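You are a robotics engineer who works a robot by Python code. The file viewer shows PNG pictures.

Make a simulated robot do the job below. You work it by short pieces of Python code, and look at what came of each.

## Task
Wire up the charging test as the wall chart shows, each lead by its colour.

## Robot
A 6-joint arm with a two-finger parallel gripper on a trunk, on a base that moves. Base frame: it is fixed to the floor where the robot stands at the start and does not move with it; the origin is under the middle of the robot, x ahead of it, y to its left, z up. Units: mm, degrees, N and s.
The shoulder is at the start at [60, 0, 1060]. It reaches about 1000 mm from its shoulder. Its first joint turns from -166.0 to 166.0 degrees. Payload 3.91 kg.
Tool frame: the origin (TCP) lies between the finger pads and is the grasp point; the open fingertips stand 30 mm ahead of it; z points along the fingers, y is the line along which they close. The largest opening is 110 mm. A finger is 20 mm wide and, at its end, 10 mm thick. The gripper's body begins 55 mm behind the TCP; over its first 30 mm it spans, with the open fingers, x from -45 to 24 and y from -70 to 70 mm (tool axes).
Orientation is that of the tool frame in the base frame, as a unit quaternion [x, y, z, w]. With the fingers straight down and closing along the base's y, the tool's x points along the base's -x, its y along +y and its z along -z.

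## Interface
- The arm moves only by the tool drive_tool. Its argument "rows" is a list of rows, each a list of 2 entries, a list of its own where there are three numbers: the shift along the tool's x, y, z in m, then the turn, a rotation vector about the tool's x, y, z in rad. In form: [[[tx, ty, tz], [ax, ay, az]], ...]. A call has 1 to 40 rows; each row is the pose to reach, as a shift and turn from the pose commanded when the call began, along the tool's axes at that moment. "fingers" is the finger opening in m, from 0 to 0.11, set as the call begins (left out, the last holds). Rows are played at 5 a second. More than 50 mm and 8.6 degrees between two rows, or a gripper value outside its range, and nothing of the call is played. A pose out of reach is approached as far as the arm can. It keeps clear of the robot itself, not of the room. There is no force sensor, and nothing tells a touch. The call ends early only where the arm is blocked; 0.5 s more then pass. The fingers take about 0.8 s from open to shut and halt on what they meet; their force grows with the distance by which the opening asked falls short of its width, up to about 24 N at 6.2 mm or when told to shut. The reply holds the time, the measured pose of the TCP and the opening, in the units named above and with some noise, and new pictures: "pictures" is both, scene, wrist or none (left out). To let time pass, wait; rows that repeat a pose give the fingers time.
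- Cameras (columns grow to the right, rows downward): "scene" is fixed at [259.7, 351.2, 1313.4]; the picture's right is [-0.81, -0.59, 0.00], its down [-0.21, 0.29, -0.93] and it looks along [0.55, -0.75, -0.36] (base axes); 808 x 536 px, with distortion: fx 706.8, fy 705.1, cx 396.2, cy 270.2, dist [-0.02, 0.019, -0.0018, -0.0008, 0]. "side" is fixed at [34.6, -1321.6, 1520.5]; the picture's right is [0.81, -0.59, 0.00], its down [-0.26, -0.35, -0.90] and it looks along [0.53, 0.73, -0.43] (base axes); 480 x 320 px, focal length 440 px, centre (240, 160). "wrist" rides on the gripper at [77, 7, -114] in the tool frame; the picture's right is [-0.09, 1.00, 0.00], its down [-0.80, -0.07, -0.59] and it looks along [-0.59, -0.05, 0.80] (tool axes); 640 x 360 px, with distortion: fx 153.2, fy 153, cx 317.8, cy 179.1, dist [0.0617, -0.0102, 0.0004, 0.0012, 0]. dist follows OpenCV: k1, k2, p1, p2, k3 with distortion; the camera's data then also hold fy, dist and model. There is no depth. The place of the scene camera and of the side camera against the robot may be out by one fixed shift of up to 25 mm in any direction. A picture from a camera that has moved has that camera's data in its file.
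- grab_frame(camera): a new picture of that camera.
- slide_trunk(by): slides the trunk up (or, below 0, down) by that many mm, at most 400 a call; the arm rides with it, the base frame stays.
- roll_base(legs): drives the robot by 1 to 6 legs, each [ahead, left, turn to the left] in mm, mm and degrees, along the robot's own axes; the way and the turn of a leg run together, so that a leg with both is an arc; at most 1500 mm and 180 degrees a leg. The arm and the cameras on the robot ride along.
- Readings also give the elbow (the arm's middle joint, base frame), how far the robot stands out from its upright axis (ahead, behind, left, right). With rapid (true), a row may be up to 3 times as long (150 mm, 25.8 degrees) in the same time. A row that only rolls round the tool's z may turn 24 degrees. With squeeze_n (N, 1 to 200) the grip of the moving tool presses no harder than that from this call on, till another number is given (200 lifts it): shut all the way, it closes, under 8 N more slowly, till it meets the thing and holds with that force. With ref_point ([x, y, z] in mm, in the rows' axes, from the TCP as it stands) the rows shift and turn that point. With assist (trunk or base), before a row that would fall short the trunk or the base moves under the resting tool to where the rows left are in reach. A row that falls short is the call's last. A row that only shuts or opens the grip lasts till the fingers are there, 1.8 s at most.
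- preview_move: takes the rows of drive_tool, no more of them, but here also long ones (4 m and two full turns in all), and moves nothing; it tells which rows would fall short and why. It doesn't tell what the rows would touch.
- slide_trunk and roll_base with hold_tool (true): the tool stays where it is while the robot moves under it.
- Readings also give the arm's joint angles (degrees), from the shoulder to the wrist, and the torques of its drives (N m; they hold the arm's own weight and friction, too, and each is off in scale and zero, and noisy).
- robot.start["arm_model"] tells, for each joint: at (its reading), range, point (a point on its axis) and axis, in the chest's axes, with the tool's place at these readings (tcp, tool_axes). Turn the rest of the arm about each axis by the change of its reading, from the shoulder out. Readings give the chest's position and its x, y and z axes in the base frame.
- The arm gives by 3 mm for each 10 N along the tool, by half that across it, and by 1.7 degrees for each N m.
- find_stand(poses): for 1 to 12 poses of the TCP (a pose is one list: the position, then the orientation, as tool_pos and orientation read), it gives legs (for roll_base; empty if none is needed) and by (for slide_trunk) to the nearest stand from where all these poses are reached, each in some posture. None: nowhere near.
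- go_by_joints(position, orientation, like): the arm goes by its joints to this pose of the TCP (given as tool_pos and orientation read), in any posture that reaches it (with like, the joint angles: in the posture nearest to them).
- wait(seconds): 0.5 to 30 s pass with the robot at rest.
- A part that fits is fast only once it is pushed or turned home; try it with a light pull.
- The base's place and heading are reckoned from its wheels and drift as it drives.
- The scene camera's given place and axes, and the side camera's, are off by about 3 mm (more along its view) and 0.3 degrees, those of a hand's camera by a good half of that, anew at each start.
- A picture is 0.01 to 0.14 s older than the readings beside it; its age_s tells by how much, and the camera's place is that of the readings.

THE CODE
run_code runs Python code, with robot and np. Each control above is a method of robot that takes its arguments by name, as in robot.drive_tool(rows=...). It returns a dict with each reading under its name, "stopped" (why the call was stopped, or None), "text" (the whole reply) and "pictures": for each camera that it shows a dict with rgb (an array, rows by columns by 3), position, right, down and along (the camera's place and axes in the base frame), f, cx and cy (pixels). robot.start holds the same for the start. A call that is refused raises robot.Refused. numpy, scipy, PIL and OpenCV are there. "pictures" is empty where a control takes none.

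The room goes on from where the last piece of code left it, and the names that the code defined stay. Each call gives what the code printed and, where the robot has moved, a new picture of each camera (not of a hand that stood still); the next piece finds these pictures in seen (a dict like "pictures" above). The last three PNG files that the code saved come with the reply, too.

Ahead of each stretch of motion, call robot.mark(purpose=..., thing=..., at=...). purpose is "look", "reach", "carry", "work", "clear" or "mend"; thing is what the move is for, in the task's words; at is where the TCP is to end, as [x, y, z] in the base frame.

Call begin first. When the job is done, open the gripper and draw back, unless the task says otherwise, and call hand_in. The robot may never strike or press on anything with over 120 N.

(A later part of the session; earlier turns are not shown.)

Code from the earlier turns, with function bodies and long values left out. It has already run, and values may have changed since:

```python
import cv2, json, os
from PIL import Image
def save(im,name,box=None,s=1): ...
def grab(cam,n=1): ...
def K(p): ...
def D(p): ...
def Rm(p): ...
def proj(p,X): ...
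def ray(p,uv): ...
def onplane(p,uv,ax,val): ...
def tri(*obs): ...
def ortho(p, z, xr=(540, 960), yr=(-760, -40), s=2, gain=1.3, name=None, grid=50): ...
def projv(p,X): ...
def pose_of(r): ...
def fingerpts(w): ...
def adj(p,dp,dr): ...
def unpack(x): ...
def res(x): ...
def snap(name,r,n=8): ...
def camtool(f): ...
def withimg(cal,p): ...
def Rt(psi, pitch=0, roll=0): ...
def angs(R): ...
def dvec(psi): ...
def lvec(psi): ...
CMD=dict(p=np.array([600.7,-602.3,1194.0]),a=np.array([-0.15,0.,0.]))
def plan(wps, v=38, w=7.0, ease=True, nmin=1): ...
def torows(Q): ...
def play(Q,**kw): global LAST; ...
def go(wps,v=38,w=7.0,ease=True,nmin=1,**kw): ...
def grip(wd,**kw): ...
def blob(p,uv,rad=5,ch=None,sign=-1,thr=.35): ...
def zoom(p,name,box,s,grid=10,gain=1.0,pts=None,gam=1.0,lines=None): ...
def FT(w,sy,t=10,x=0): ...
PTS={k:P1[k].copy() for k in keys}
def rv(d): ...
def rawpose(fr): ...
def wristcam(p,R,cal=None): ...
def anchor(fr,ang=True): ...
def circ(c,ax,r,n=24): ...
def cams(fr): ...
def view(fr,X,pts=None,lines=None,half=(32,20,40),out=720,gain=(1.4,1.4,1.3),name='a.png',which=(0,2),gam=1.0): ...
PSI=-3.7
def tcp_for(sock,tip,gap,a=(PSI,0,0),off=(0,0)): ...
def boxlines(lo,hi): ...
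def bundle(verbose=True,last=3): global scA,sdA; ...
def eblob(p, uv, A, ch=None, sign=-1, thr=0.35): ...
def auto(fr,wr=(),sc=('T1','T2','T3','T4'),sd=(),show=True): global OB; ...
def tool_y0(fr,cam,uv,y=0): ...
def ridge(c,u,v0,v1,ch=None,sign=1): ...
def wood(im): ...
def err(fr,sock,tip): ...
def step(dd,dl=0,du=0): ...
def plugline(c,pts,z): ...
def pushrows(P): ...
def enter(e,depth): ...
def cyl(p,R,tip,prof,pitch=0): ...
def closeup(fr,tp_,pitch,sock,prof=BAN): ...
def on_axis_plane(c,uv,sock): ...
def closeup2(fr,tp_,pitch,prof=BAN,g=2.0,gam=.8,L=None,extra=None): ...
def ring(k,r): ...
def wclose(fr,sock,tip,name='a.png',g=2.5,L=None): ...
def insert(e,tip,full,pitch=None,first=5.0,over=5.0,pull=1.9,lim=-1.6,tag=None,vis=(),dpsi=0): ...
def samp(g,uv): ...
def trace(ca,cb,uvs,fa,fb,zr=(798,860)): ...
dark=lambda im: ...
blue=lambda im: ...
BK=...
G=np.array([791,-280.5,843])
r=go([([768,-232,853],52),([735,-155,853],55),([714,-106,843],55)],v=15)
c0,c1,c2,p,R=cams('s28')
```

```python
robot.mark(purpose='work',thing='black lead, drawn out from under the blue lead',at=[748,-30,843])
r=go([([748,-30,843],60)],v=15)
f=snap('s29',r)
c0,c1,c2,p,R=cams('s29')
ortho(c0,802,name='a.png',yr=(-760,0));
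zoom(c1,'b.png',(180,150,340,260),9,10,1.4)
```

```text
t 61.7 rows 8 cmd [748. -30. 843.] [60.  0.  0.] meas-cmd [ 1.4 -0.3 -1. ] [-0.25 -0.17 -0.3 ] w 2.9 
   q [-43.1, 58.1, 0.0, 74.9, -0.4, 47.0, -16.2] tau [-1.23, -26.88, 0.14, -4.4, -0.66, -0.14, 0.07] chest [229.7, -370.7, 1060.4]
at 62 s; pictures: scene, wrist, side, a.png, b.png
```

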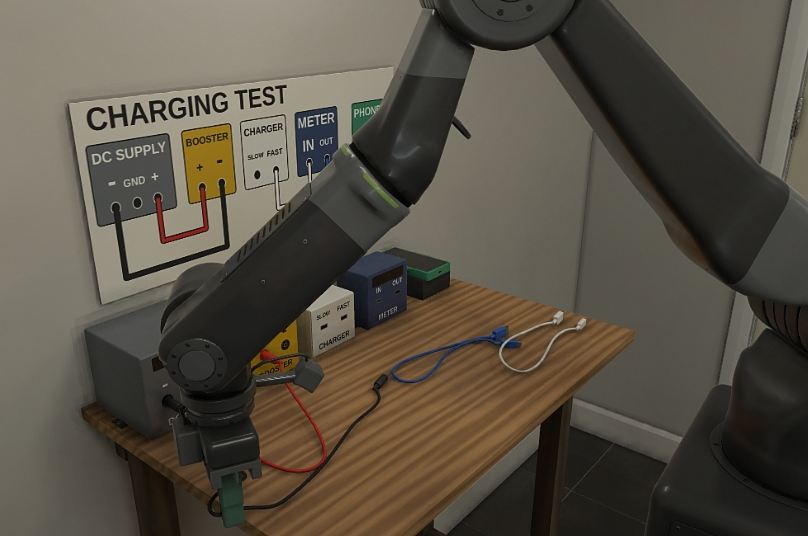

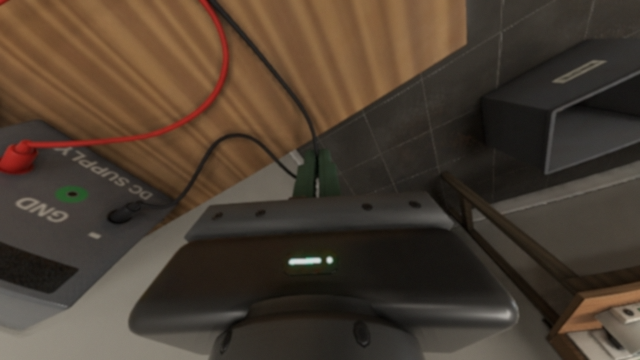

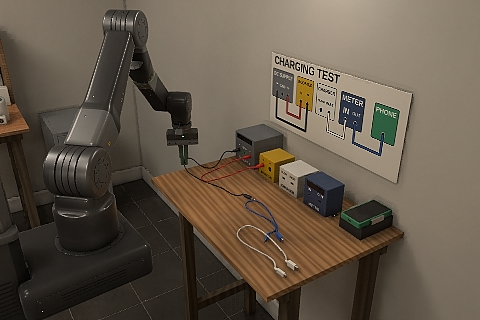

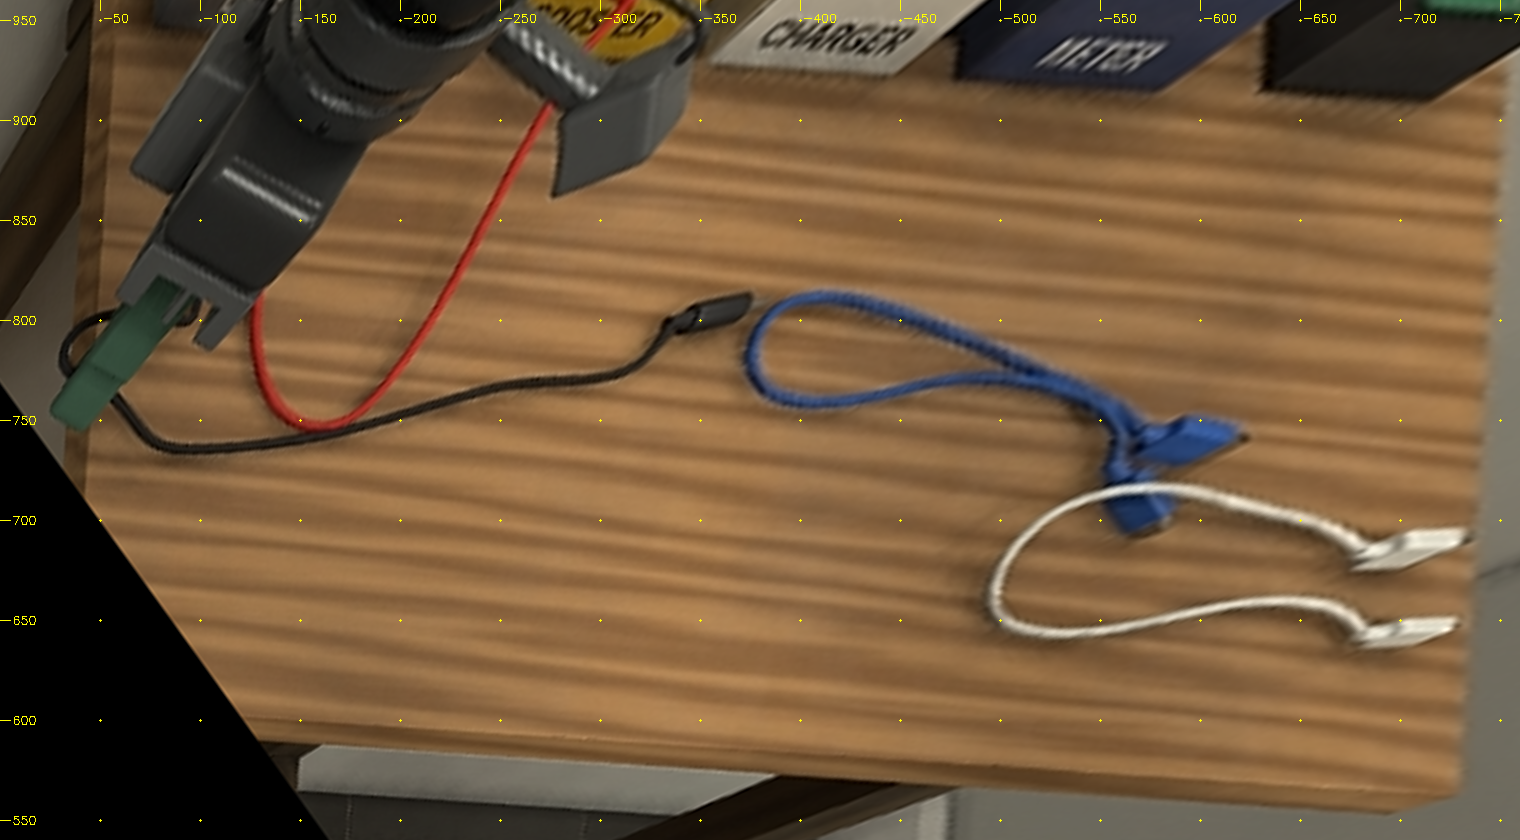

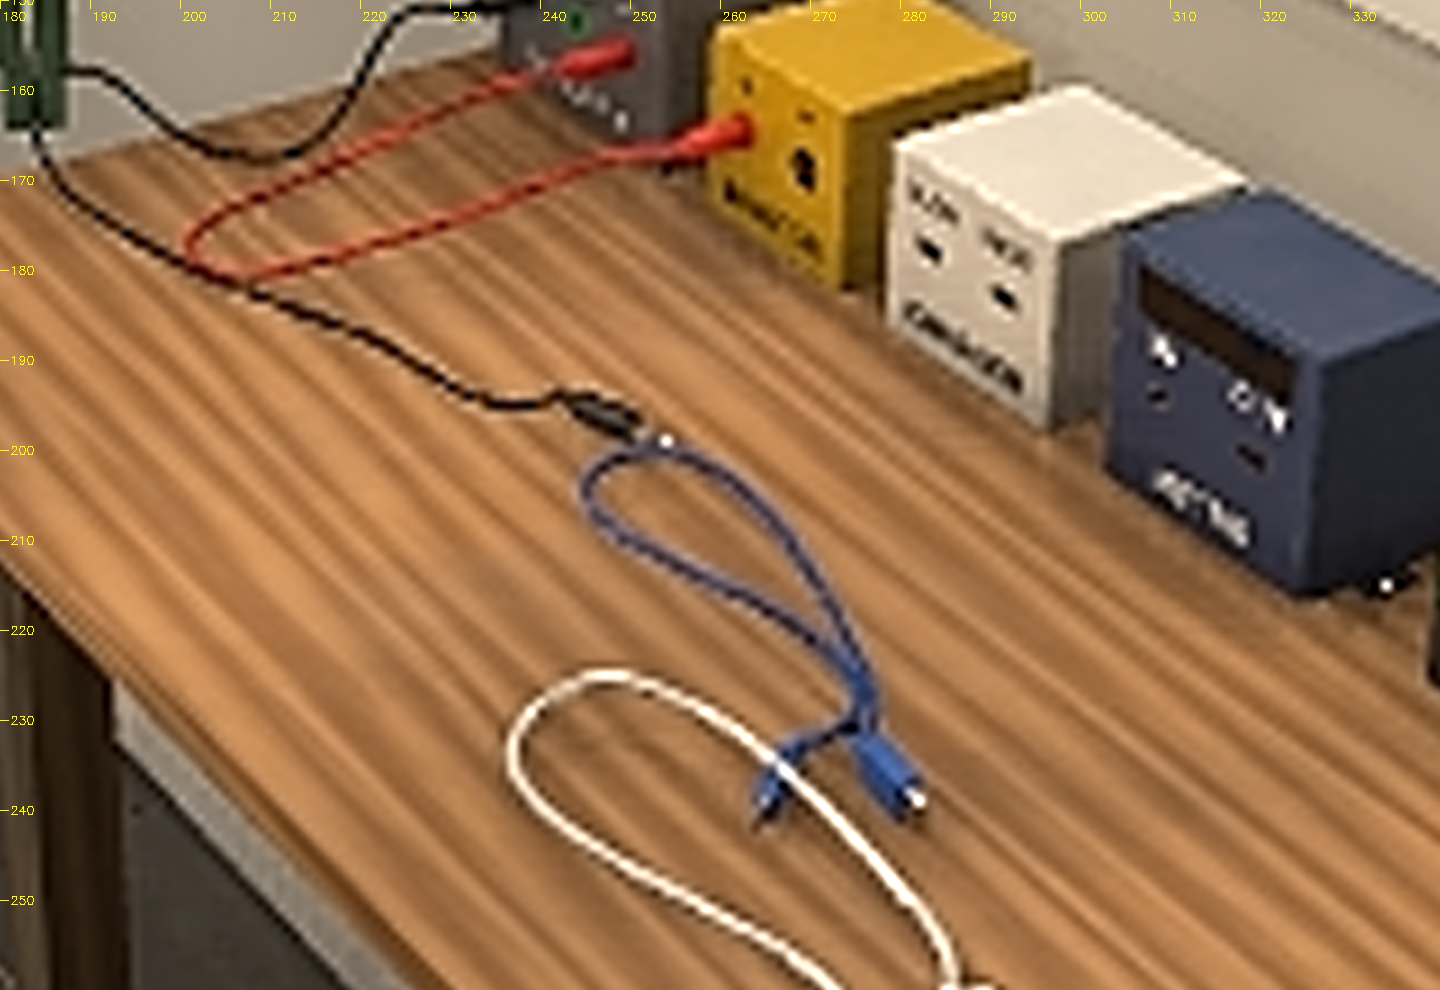

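```python
robot.mark(purpose='carry',thing='black lead, cord back on the table',at=[712,-80,838])
r=go([([712,-80,838],52)],v=18)
robot.mark(purpose='clear',thing='black lead, cord',at=[740,-180,900])
r=grip(28)
robot.mark(purpose='reach',thing='black lead, second plug',at=[801,-347,831])
r=go([([715,-86,868],48),([755,-210,900],-5),([785,-310,890],-55)],v=32,w=8)
f=snap('s30',r)
c0,c1,c2,p,R=cams('s30')
view('s30',np.array([801,-347,806]),half=(30,16,60),which=(0,1,2),out=480)
```

```text
t 63.4 rows 6 cmd [712. -80. 838.] [52.  0.  0.] meas-cmd [-0.5  0.  -0.6] [-0.05 -0.31 -0.11] w 2.9 
   q [-41.8, 54.1, 0.0, 86.3, -0.4, 39.7, -9.7] tau [-1.36, -24.67, 0.24, -3.59, -0.67, -0.08, 0.06] chest [229.6, -370.8, 1060.4]
t 64.1 rows 1 cmd [712. -80. 838.] [52.  0.  0.] meas-cmd [-0.5  0.3 -0.6] [-0.05 -0.56 -0.11] w 27.8 
   q [-41.8, 54.2, 0.0, 86.3, -0.4, 39.8, -9.6] tau [-0.69, -24.68, 0.23, -3.92, -0.48, 0.0, -0.02] chest [229.6, -370.8, 1060.4]
t 67.8 rows 16 cmd [ 785. -310.  890.] [-55.   0.   0.] meas-cmd [ 0.3 -1.1 -0.3] [-0.03 -0.05 -0.15] w 27.8 
   q [-14.4, 47.1, 0.0, 88.6, -0.1, 44.3, 69.5] tau [-1.19, -22.74, 0.2, -4.27, -0.68, -0.05, -0.09] chest [228.7, -371.9, 1060.3]
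  cam 0 box (347, 351, 407, 411) s 8 xoff 0
  cam 1 box (230, 179, 262, 211) s 15 xoff 480
  cam 2 box (254, 102, 374, 222) s 4 xoff 960
at 68 s; pictures: scene, wrist, side, a.png
```

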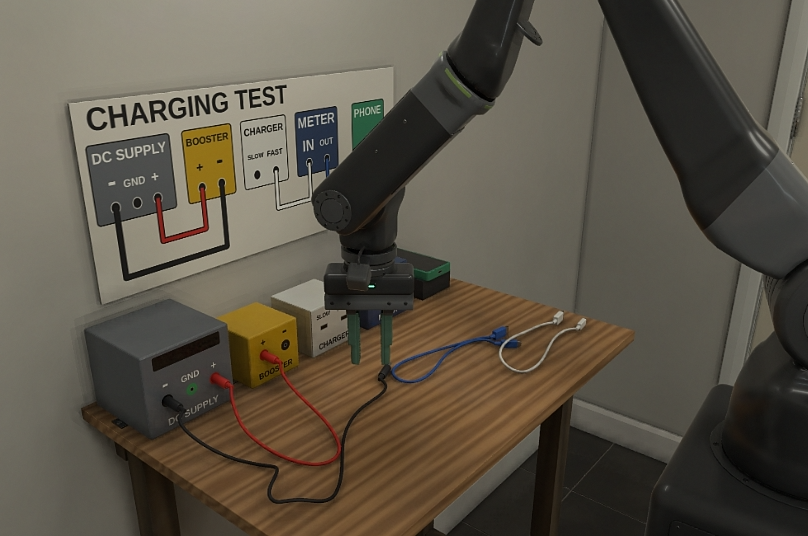

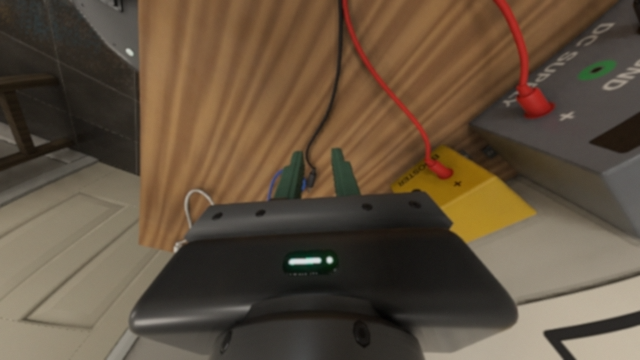

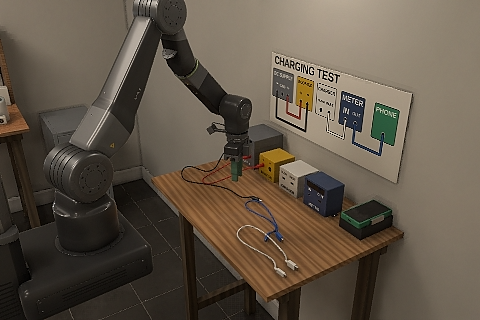

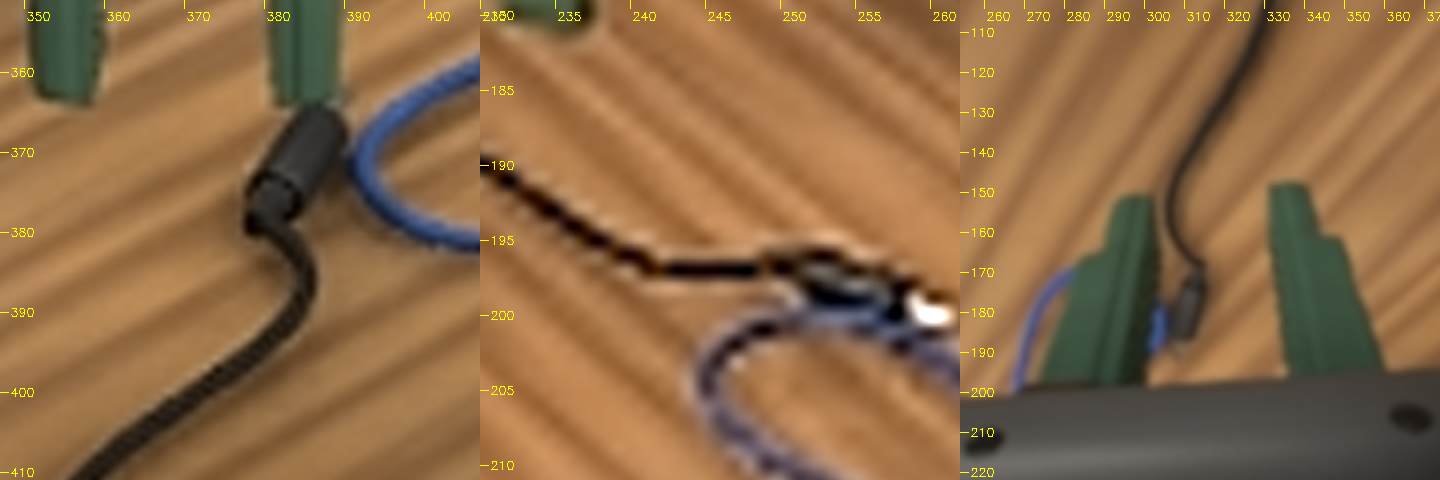

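```python
auto('s30',wr=('gnd',)); bundle(last=1); c0,c1,c2,p,R=cams('s30')
a=ortho(c0,805,xr=(760,860),yr=(-430,-320),s=6,grid=10,gain=1.6)
b=ortho(c2,805,xr=(760,860),yr=(-430,-320),s=6,grid=10,gain=1.6)
Image.fromarray(np.hstack([a,b])).save('a.png')
a=ortho(c0,801,xr=(760,860),yr=(-430,-320),s=6,grid=10,gain=1.6)
b=ortho(c1,805,xr=(760,860),yr=(-430,-320),s=6,grid=10,gain=1.6)
Image.fromarray(np.hstack([a,b])).save('b.png')
```

```text
sc T1 [405.06 303.4 ] [-0.76 -0.11] 38
 sc T2 [388.43 303.35] [-0.8  -0.09] 40
 sc T3 [348.06 303.19] [-0.72 -0.07] 29
 sc T4 [331.52 303.04] [-0.68 -0.16] 24
cost 125.3 n 317
sc [15.27 -7.33 -1.57] [ 0.05  0.13 -0.41] sd [14.97 -9.2   2.72] [ 0.1  -0.01 -0.1 ] wr [-0.92  0.93  1.74  0.05 -0.03  0.03] z,psi,d [844.33  -3.79 950.62  23.28 -63.52  45.95  25.25]
s30 [ 0.67  0.37  0.1  -0.01  0.01 -0.01] [ 786.33 -311.45  890.17] [-54.94  -0.07  -0.06]
at 68 s; pictures: a.png, b.png
```

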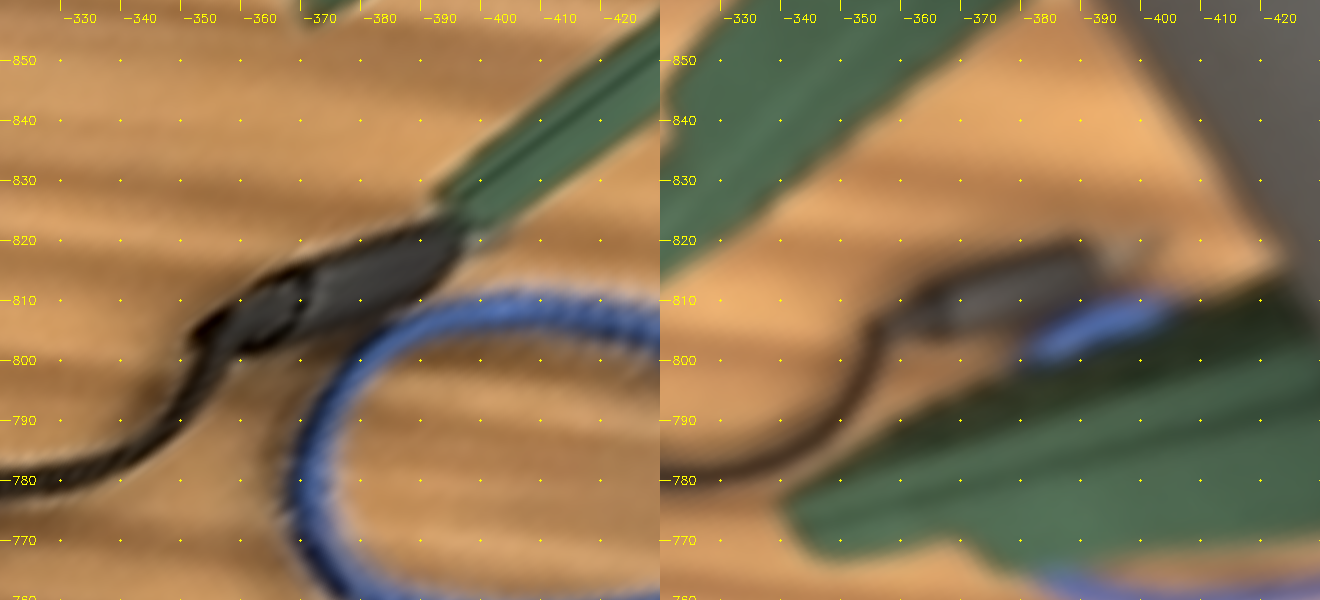

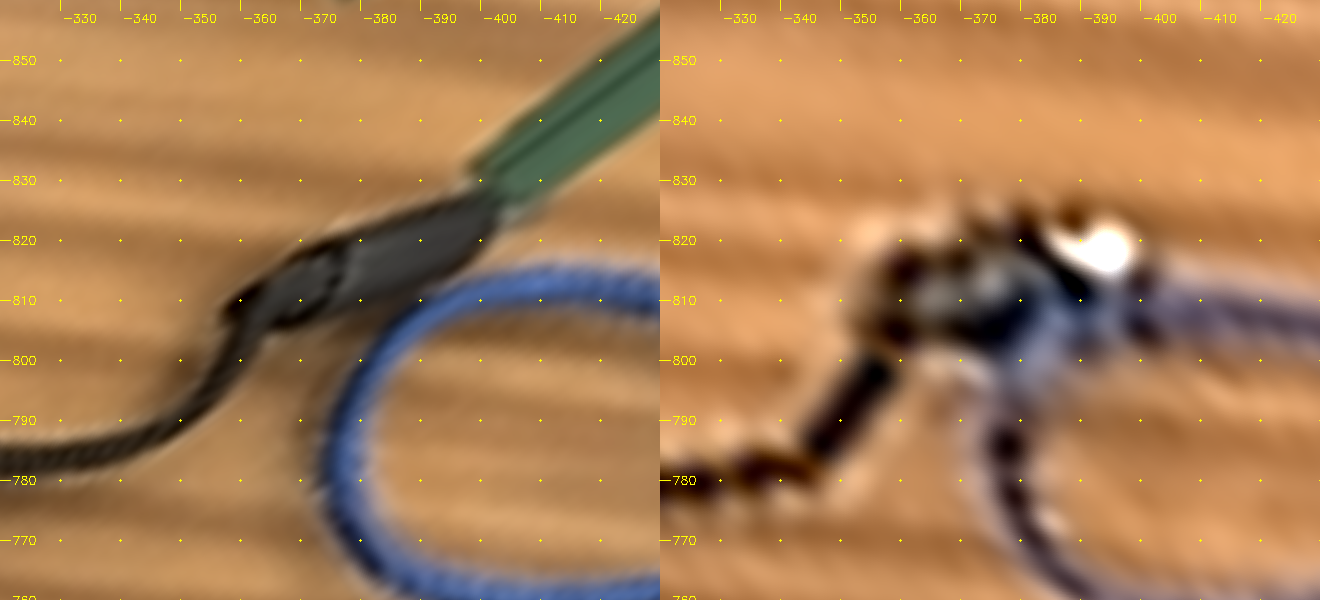

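```python
OFF=np.array([.8,-.9,.1])
r=go([(np.array([801,-346,866])-OFF,-55),(np.array([806,-355,848])-OFF,-55)],v=18,fingers=.022)
f=snap('s31',r); auto('s31',wr=(),show=False); bundle(last=1); c0,c1,c2,p,R=cams('s31')
def foot(p,R,w): 
    return [p+np.array([[10,sy*w/2,30],[10,sy*(w/2+10),30],[-10,sy*(w/2+10),30],[-10,sy*w/2,30],[10,sy*w/2,30]])@R.T for sy in(1,-1)]
def orthos(fr,z,xr,yr,s=6,which=(0,2),polys=(),name='a.png',gain=1.6):
    C=cams(fr); ims=[]
    for i,zz in zip(which,np.broadcast_to(z,len(which))):
        o=ortho(C[i],zz,xr=xr,yr=yr,s=s,grid=10,gain=gain)
        for L in polys:
            q=np.c_[(yr[1]-L[:,1])*s,(xr[1]-L[:,0])*s]; cv2.polylines(o,[np.round(q*16).astype(np.int32)],False,(0,255,255),1,cv2.LINE_AA,4)
        ims.append(o)
    Image.fromarray(np.hstack(ims)).save(name)
orthos('s31',(805,801),(770,840),(-410,-330),9,which=(2,2),polys=foot(p,R,22))
orthos('s31',(805,801),(770,840),(-410,-330),9,which=(0,0),polys=foot(p,R,22),name='b.png')
```

```text
t 69.5 rows 6 cmd [ 805.2 -354.1  847.9] [-55.   0.   0.] meas-cmd [ 0.8 -1.6 -0.3] [-0.03  0.   -0.26] w 22.1 
   q [-9.0, 53.2, 0.0, 85.7, -0.1, 41.3, 64.2] tau [-0.67, -24.73, -0.04, -3.47, -0.63, -0.05, 0.0] chest [228.9, -372.1, 1060.3]
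cost 126.8 n 321
sc [15.02 -7.39 -1.5 ] [ 0.05  0.12 -0.4 ] sd [14.83 -9.25  2.76] [ 0.09 -0.02 -0.1 ] wr [-0.87  0.92  1.74  0.05 -0.04  0.02] z,psi,d [844.36  -3.79 950.58  23.34 -63.55  45.94  25.25]
s31 [ 0.42  0.51 -0.41 -0.02  0.02 -0.  ] [ 806.45 -356.07  847.07] [-54.9   -0.03  -0.12]
at 69 s; pictures: scene, wrist, side, a.png, b.png
```

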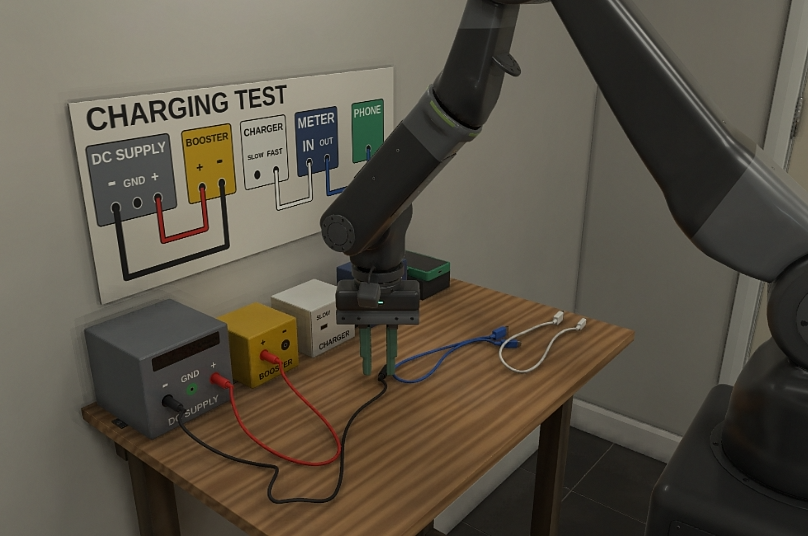

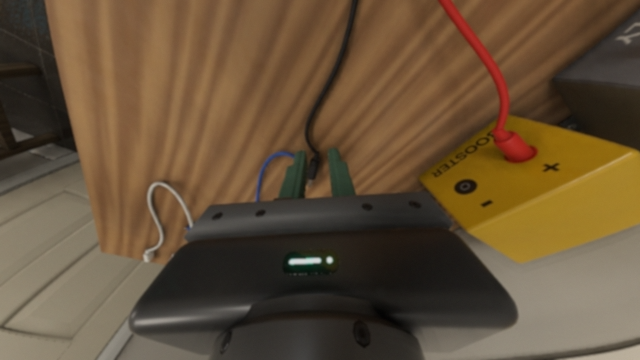

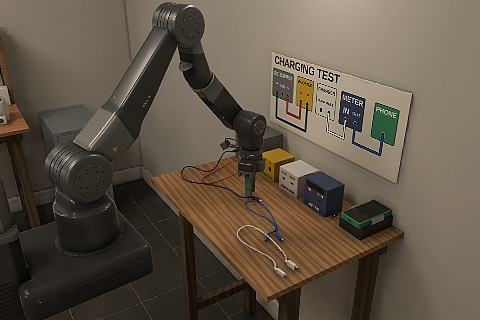

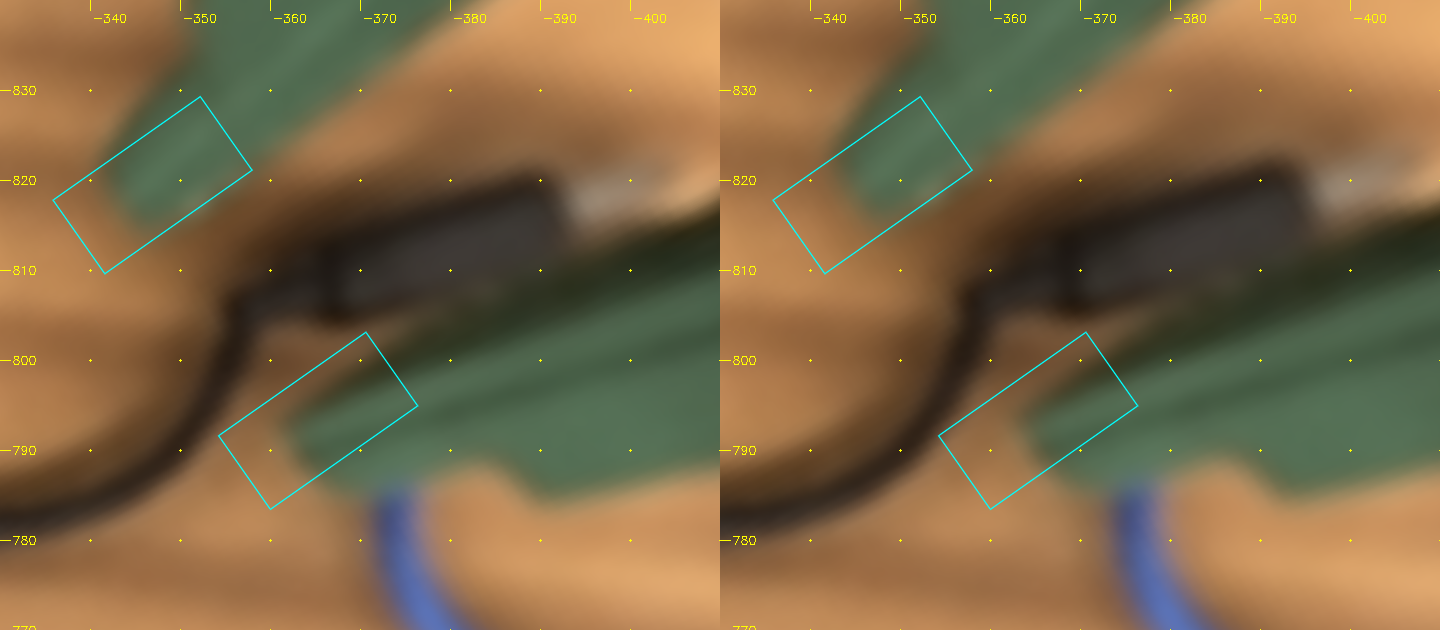

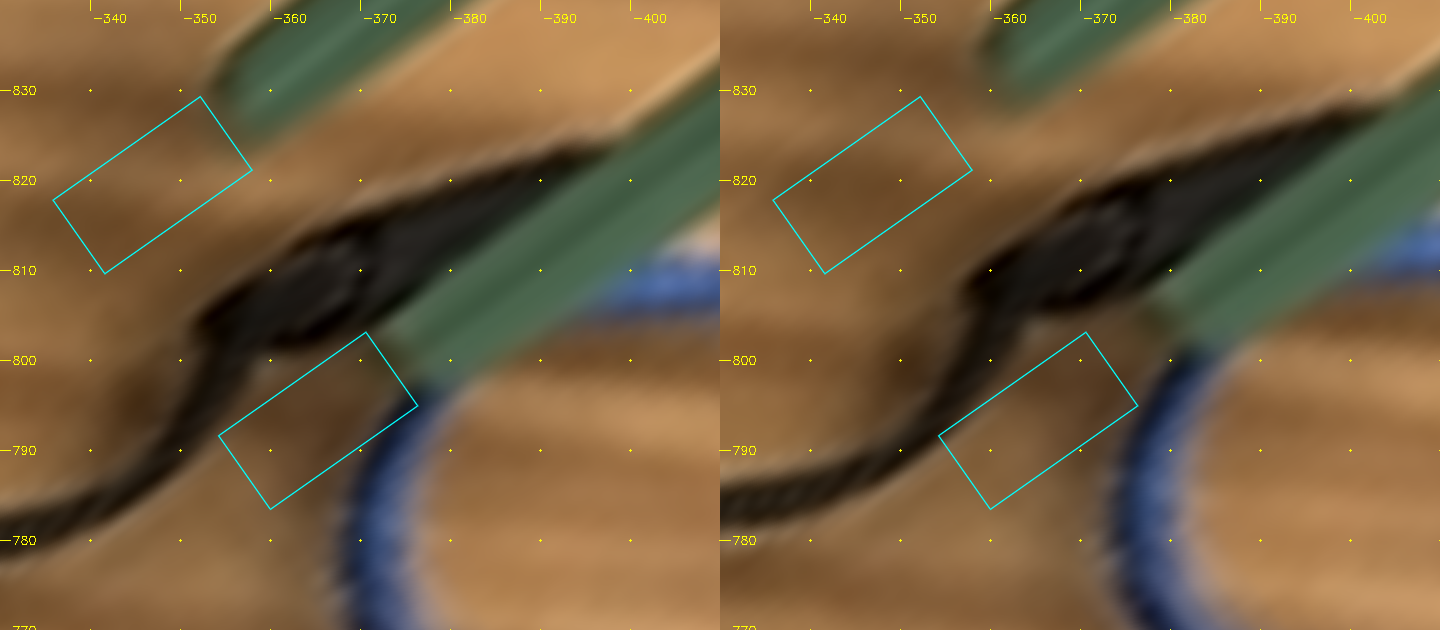

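```python
OFF=p-CMD['p']; print(OFF); OFF[2]=-.3
psi=-74.7; C=np.array([811.8,-375.5,830.0])
G=C+3.3*lvec(psi)-.3*dvec(psi)
Q=plan([(np.array([806.45,-355.8,830.0])-OFF,-55)],v=7,ease=False)
sv=dict(CMD); CMD['p']=Q[-1][:3];CMD['a']=Q[-1][3:]
Q2=plan([(G-OFF,psi)],v=6,w=5,ease=False); CMD.update(sv)
r=play(np.vstack([Q,Q2]))
f=snap('s32',r); c0,c1,c2,p,R=cams('s32')
orthos('s32',(805,805),(770,840),(-420,-340),9,which=(2,0),polys=foot(p,R,22))
```

```text
[ 1.24861648 -1.97144834 -0.83290274]
t 71.3 rows 7 cmd [ 813.7 -372.4  830.3] [-74.7   0.    0. ] meas-cmd [ 0.3 -2.   1.4] [-0.19  0.3  -0.2 ] w 21.6 
   q [-7.0, 55.6, 0.0, 84.3, -0.4, 40.2, 82.2] tau [-0.18, -23.39, 0.37, -3.93, -0.69, 0.07, 0.04] chest [228.8, -372.0, 1060.3]
at 71 s; pictures: scene, wrist, side, a.png
```

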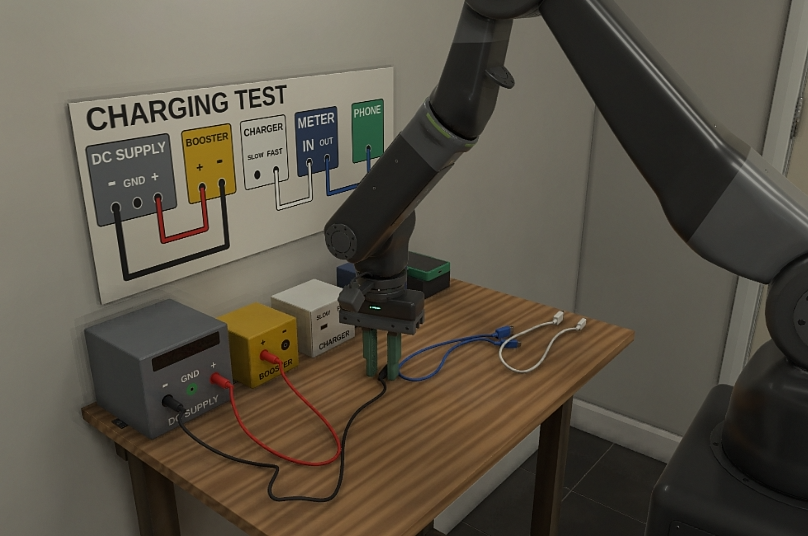

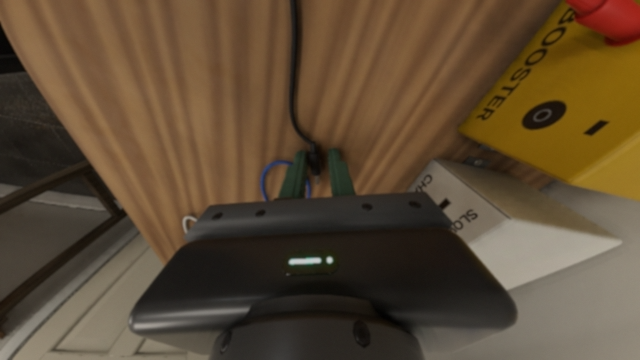

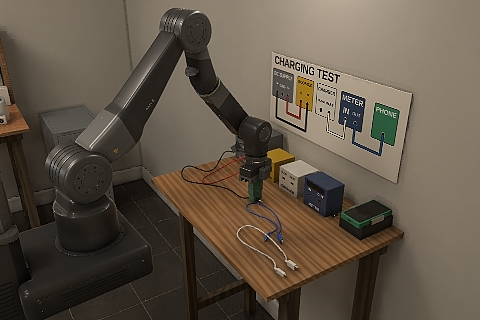

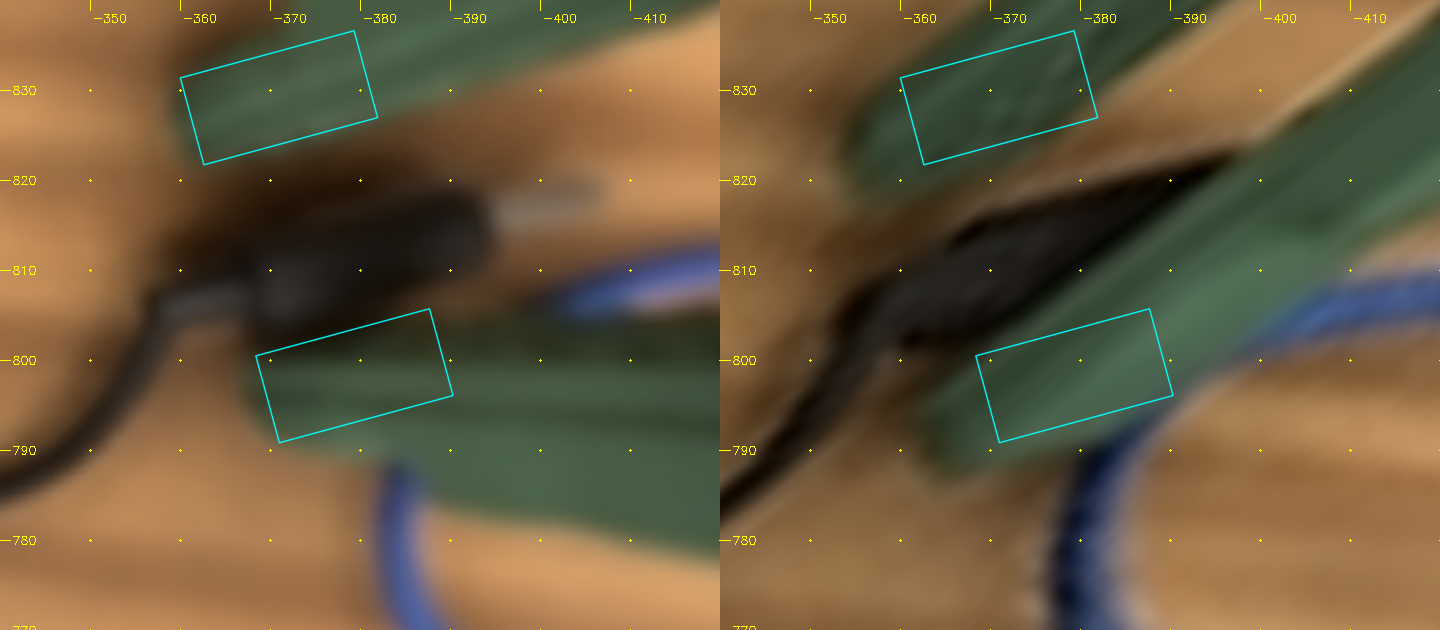

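```python
auto('s32',wr=('b-',),sc=('T1','T2','T3')); bundle(last=1); c0,c1,c2,p,R=cams('s32')
wc=wristcam(np.zeros(3),np.eye(3))
zt=p[2]-805.3
zoom(c2,'a.png',(298,135,338,195),14,5,2,pts=projv(wc,np.array([[-28.5,-3.3,zt],[-12.5,-3.3,zt],[13.5,-3.3,zt],[22.5,-3.3,zt]])))
```

```text
wr b- [543.94 114.73] [-1.37  1.12] 65
 sc T1 [406.65 328.2 ] [-0.48  0.28] 32
 sc T2 [392.36 325.64] [-0.42  0.05] 29
 sc T3 [358.22 320.36] [-0.37  0.31] 32
cost 127.9 n 325
sc [14.88 -7.44 -1.46] [ 0.05  0.12 -0.4 ] sd [14.77 -9.28  2.78] [ 0.09 -0.02 -0.1 ] wr [-0.81  0.91  1.71  0.04 -0.04  0.02] z,psi,d [844.38  -3.78 950.52  23.4  -63.57  45.94  25.25]
s32 [ 0.23  0.51 -0.13 -0.01 -0.    0.01] [ 813.98 -374.49  830.34] [-74.81   0.25  -0.06]
at 71 s; pictures: a.png
```

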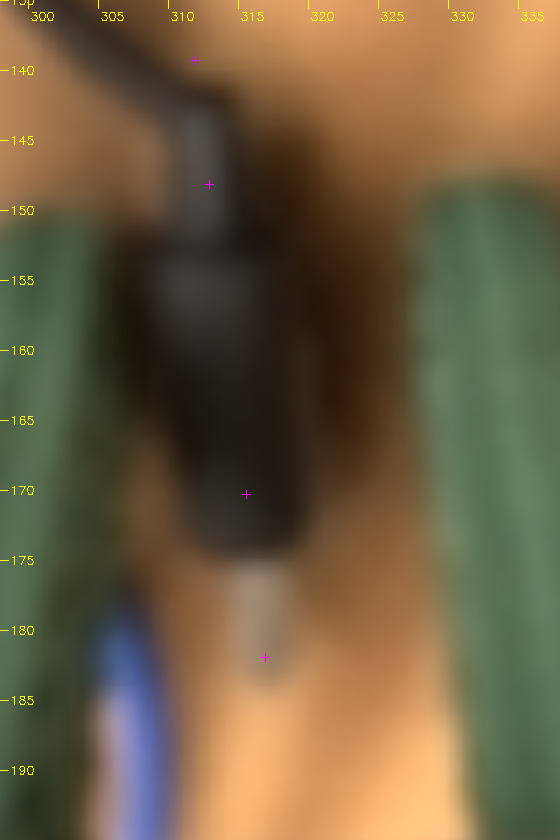

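```python
r=go([(CMD['p']+3.0*dvec(psi)+[0,0,-.5],psi)],v=4,ease=False)
r=grip(0)
f=snap('s33',r); auto('s33',wr=('b-',),sc=('T1','T2','T3'),show=False); bundle(last=1)
tip=np.array([-28.3,-.3,24.4])
closeup2('s33',tip,0,g=1.7)
```

```text
t 71.8 rows 1 cmd [ 814.4 -375.3  829.8] [-74.7   0.    0. ] meas-cmd [-0.1 -1.6  1.1] [-0.02  0.23 -0.11] w 21.5 
   q [-6.7, 55.7, 0.0, 84.2, -0.5, 40.1, 81.8] tau [-0.29, -25.42, 0.18, -3.27, -0.55, -0.13, -0.04] chest [228.9, -372.2, 1060.2]
t 72.6 rows 1 cmd [ 814.4 -375.3  829.8] [-74.7   0.    0. ] meas-cmd [ 1.8 -1.1  0.7] [-0.02  0.23 -0.11] w 10.5 
   q [-6.6, 55.7, 0.0, 84.0, -0.5, 40.2, 81.8] tau [-0.62, -24.08, -0.24, -2.55, -0.48, 0.12, 0.04] chest [228.9, -372.1, 1060.3]
cost 129.7 n 329
sc [14.79 -7.44 -1.57] [ 0.05  0.11 -0.4 ] sd [14.63 -9.3   2.72] [ 0.09 -0.03 -0.1 ] wr [-0.81  0.93  1.76  0.05 -0.06  0.02] z,psi,d [844.42  -3.78 950.55  23.41 -63.57  45.94  25.25]
s33 [ 0.07 -0.27 -0.47 -0.04  0.08 -0.02] [ 815.73 -377.39  830.25] [-74.59   0.19  -0.01]
at 73 s; pictures: scene, wrist, side, a.png
```

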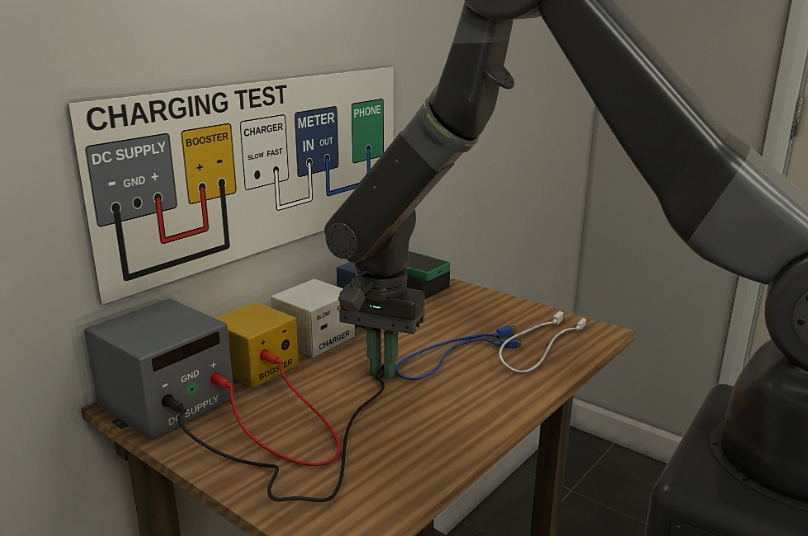

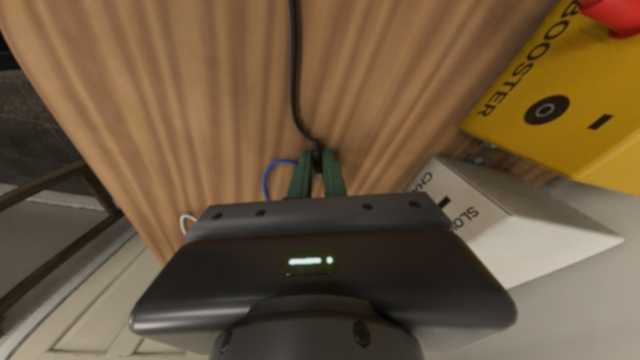

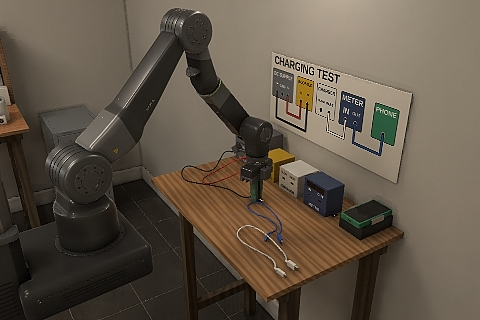

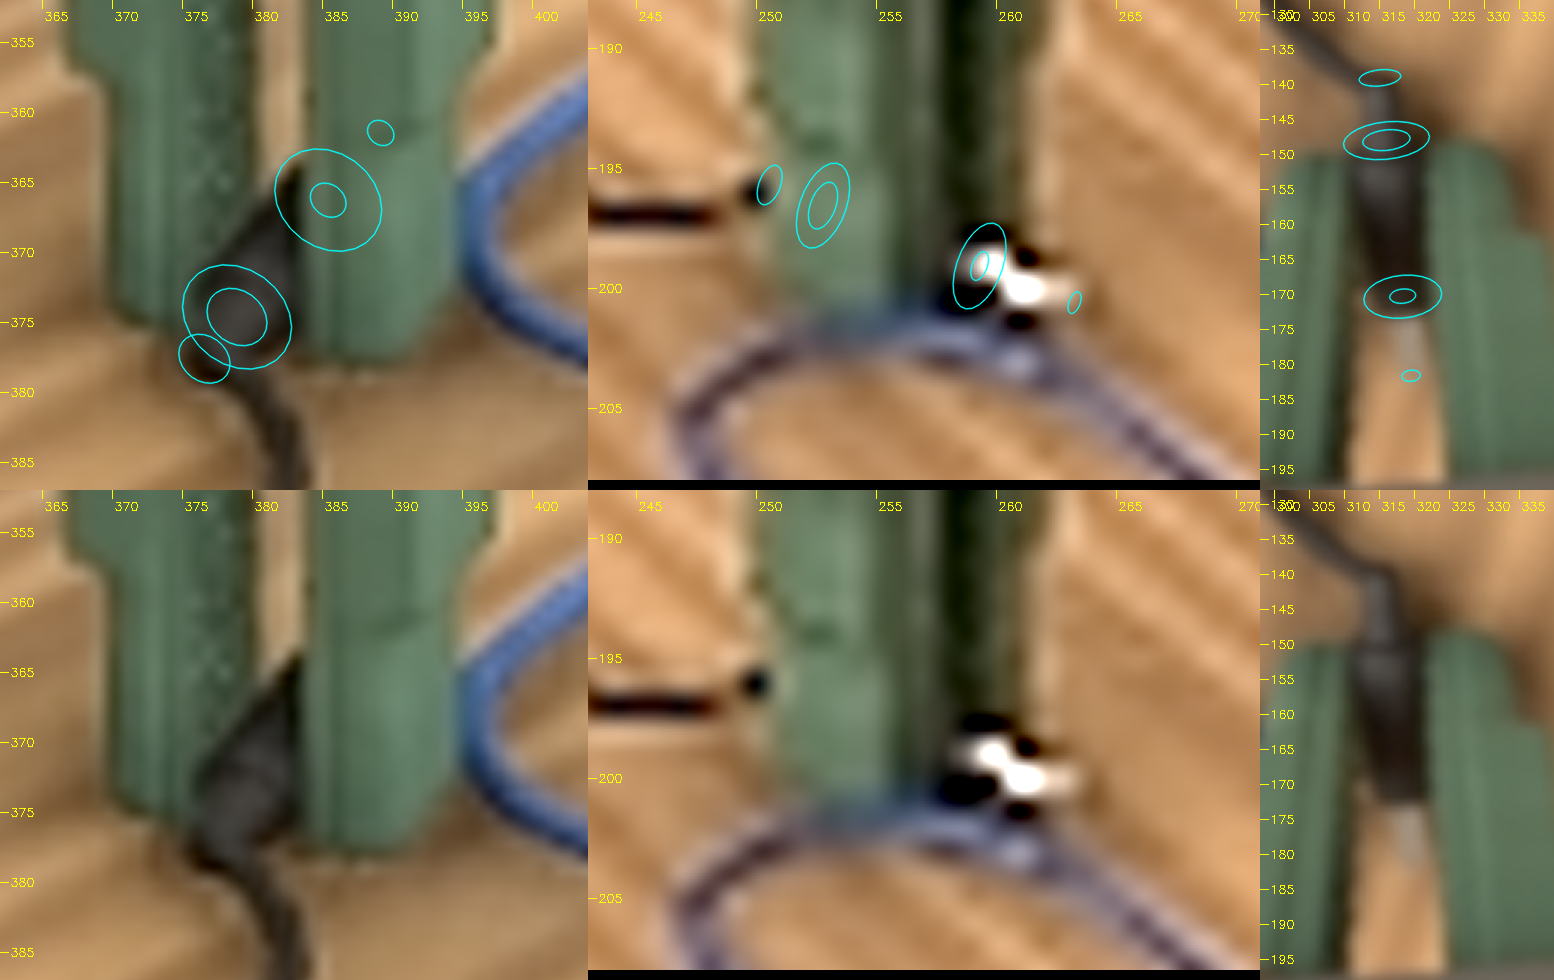

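```python
OFF=np.array([.7,-1.2,.3]); tip=np.array([-28.3,-.1,24.4])
T=tcp_for('b-',tip,4)-OFF
robot.mark(purpose='carry',thing='black lead to BOOSTER -',at=tcp_for('b-',tip,-16).tolist())
r=go([([816,-370,858],-66),([838,-322,878],-24),(T-25*dvec(PSI)+[0,-2,2],-6),(T-8*dvec(PSI),PSI),(T,PSI)],v=25)
f=snap('s34',r)
auto('s34',wr=('dc-','gnd','slow','fast','in','out')[1:]); bundle(last=1); e=err('s34','b-',tip)
wclose('s34','b-',tip,'b.png')
closeup2('s34',tip,0,g=2.2,extra=[PTS['b-']])
```

```text
t 75.8 rows 13 cmd [ 900.  -297.9  868.6] [-3.7  0.   0. ] meas-cmd [ 0.4 -1.7  1.1] [ 0.03  0.23 -0.11] w 10.5 
   q [-12.8, 59.3, 0.0, 65.8, -0.3, 54.5, 16.9] tau [-0.97, -28.55, 0.15, -5.64, -0.79, -0.11, 0.11] chest [229.1, -371.8, 1060.3]
 wr gnd [474.29 175.27] [0.98 0.39] 47
 wr slow [253.98 189.49] [0.01 0.5 ] 107
 wr fast [216.81 192.11] [0.07 0.5 ] 111
 wr in [144.34 197.12] [-0.27  0.45] 16
 wr out [103.08 200.14] [-0.1  0.5] 29
 sc T1 [333.82 288.59] [0.03 0.54] 38
 sc T2 [323.45 292.89] [0.18 0.36] 34
 sc T3 [296.36 304.12] [0.21 0.06] 34
 sc T4 [284.57 309.29] [0.14 0.26] 34
cost 132.6 n 338
sc [14.87 -7.39 -1.69] [ 0.04  0.11 -0.4 ] sd [14.67 -9.31  2.73] [ 0.09 -0.03 -0.1 ] wr [-0.82  0.94  1.76  0.06 -0.05  0.02] z,psi,d [844.46  -3.78 950.51  23.42 -63.57  45.93  25.25]
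s34 [-0.08 -0.26 -0.58 -0.    0.05 -0.04] [ 900.04 -299.63  868.39] [-3.75  0.17 -0.01]
tip rel. socket (depth,left,up) [-4.54 -0.62 -0.46] ang [-3.75  0.17 -0.01]
at 76 s; pictures: scene, wrist, side, b.png, a.png
```

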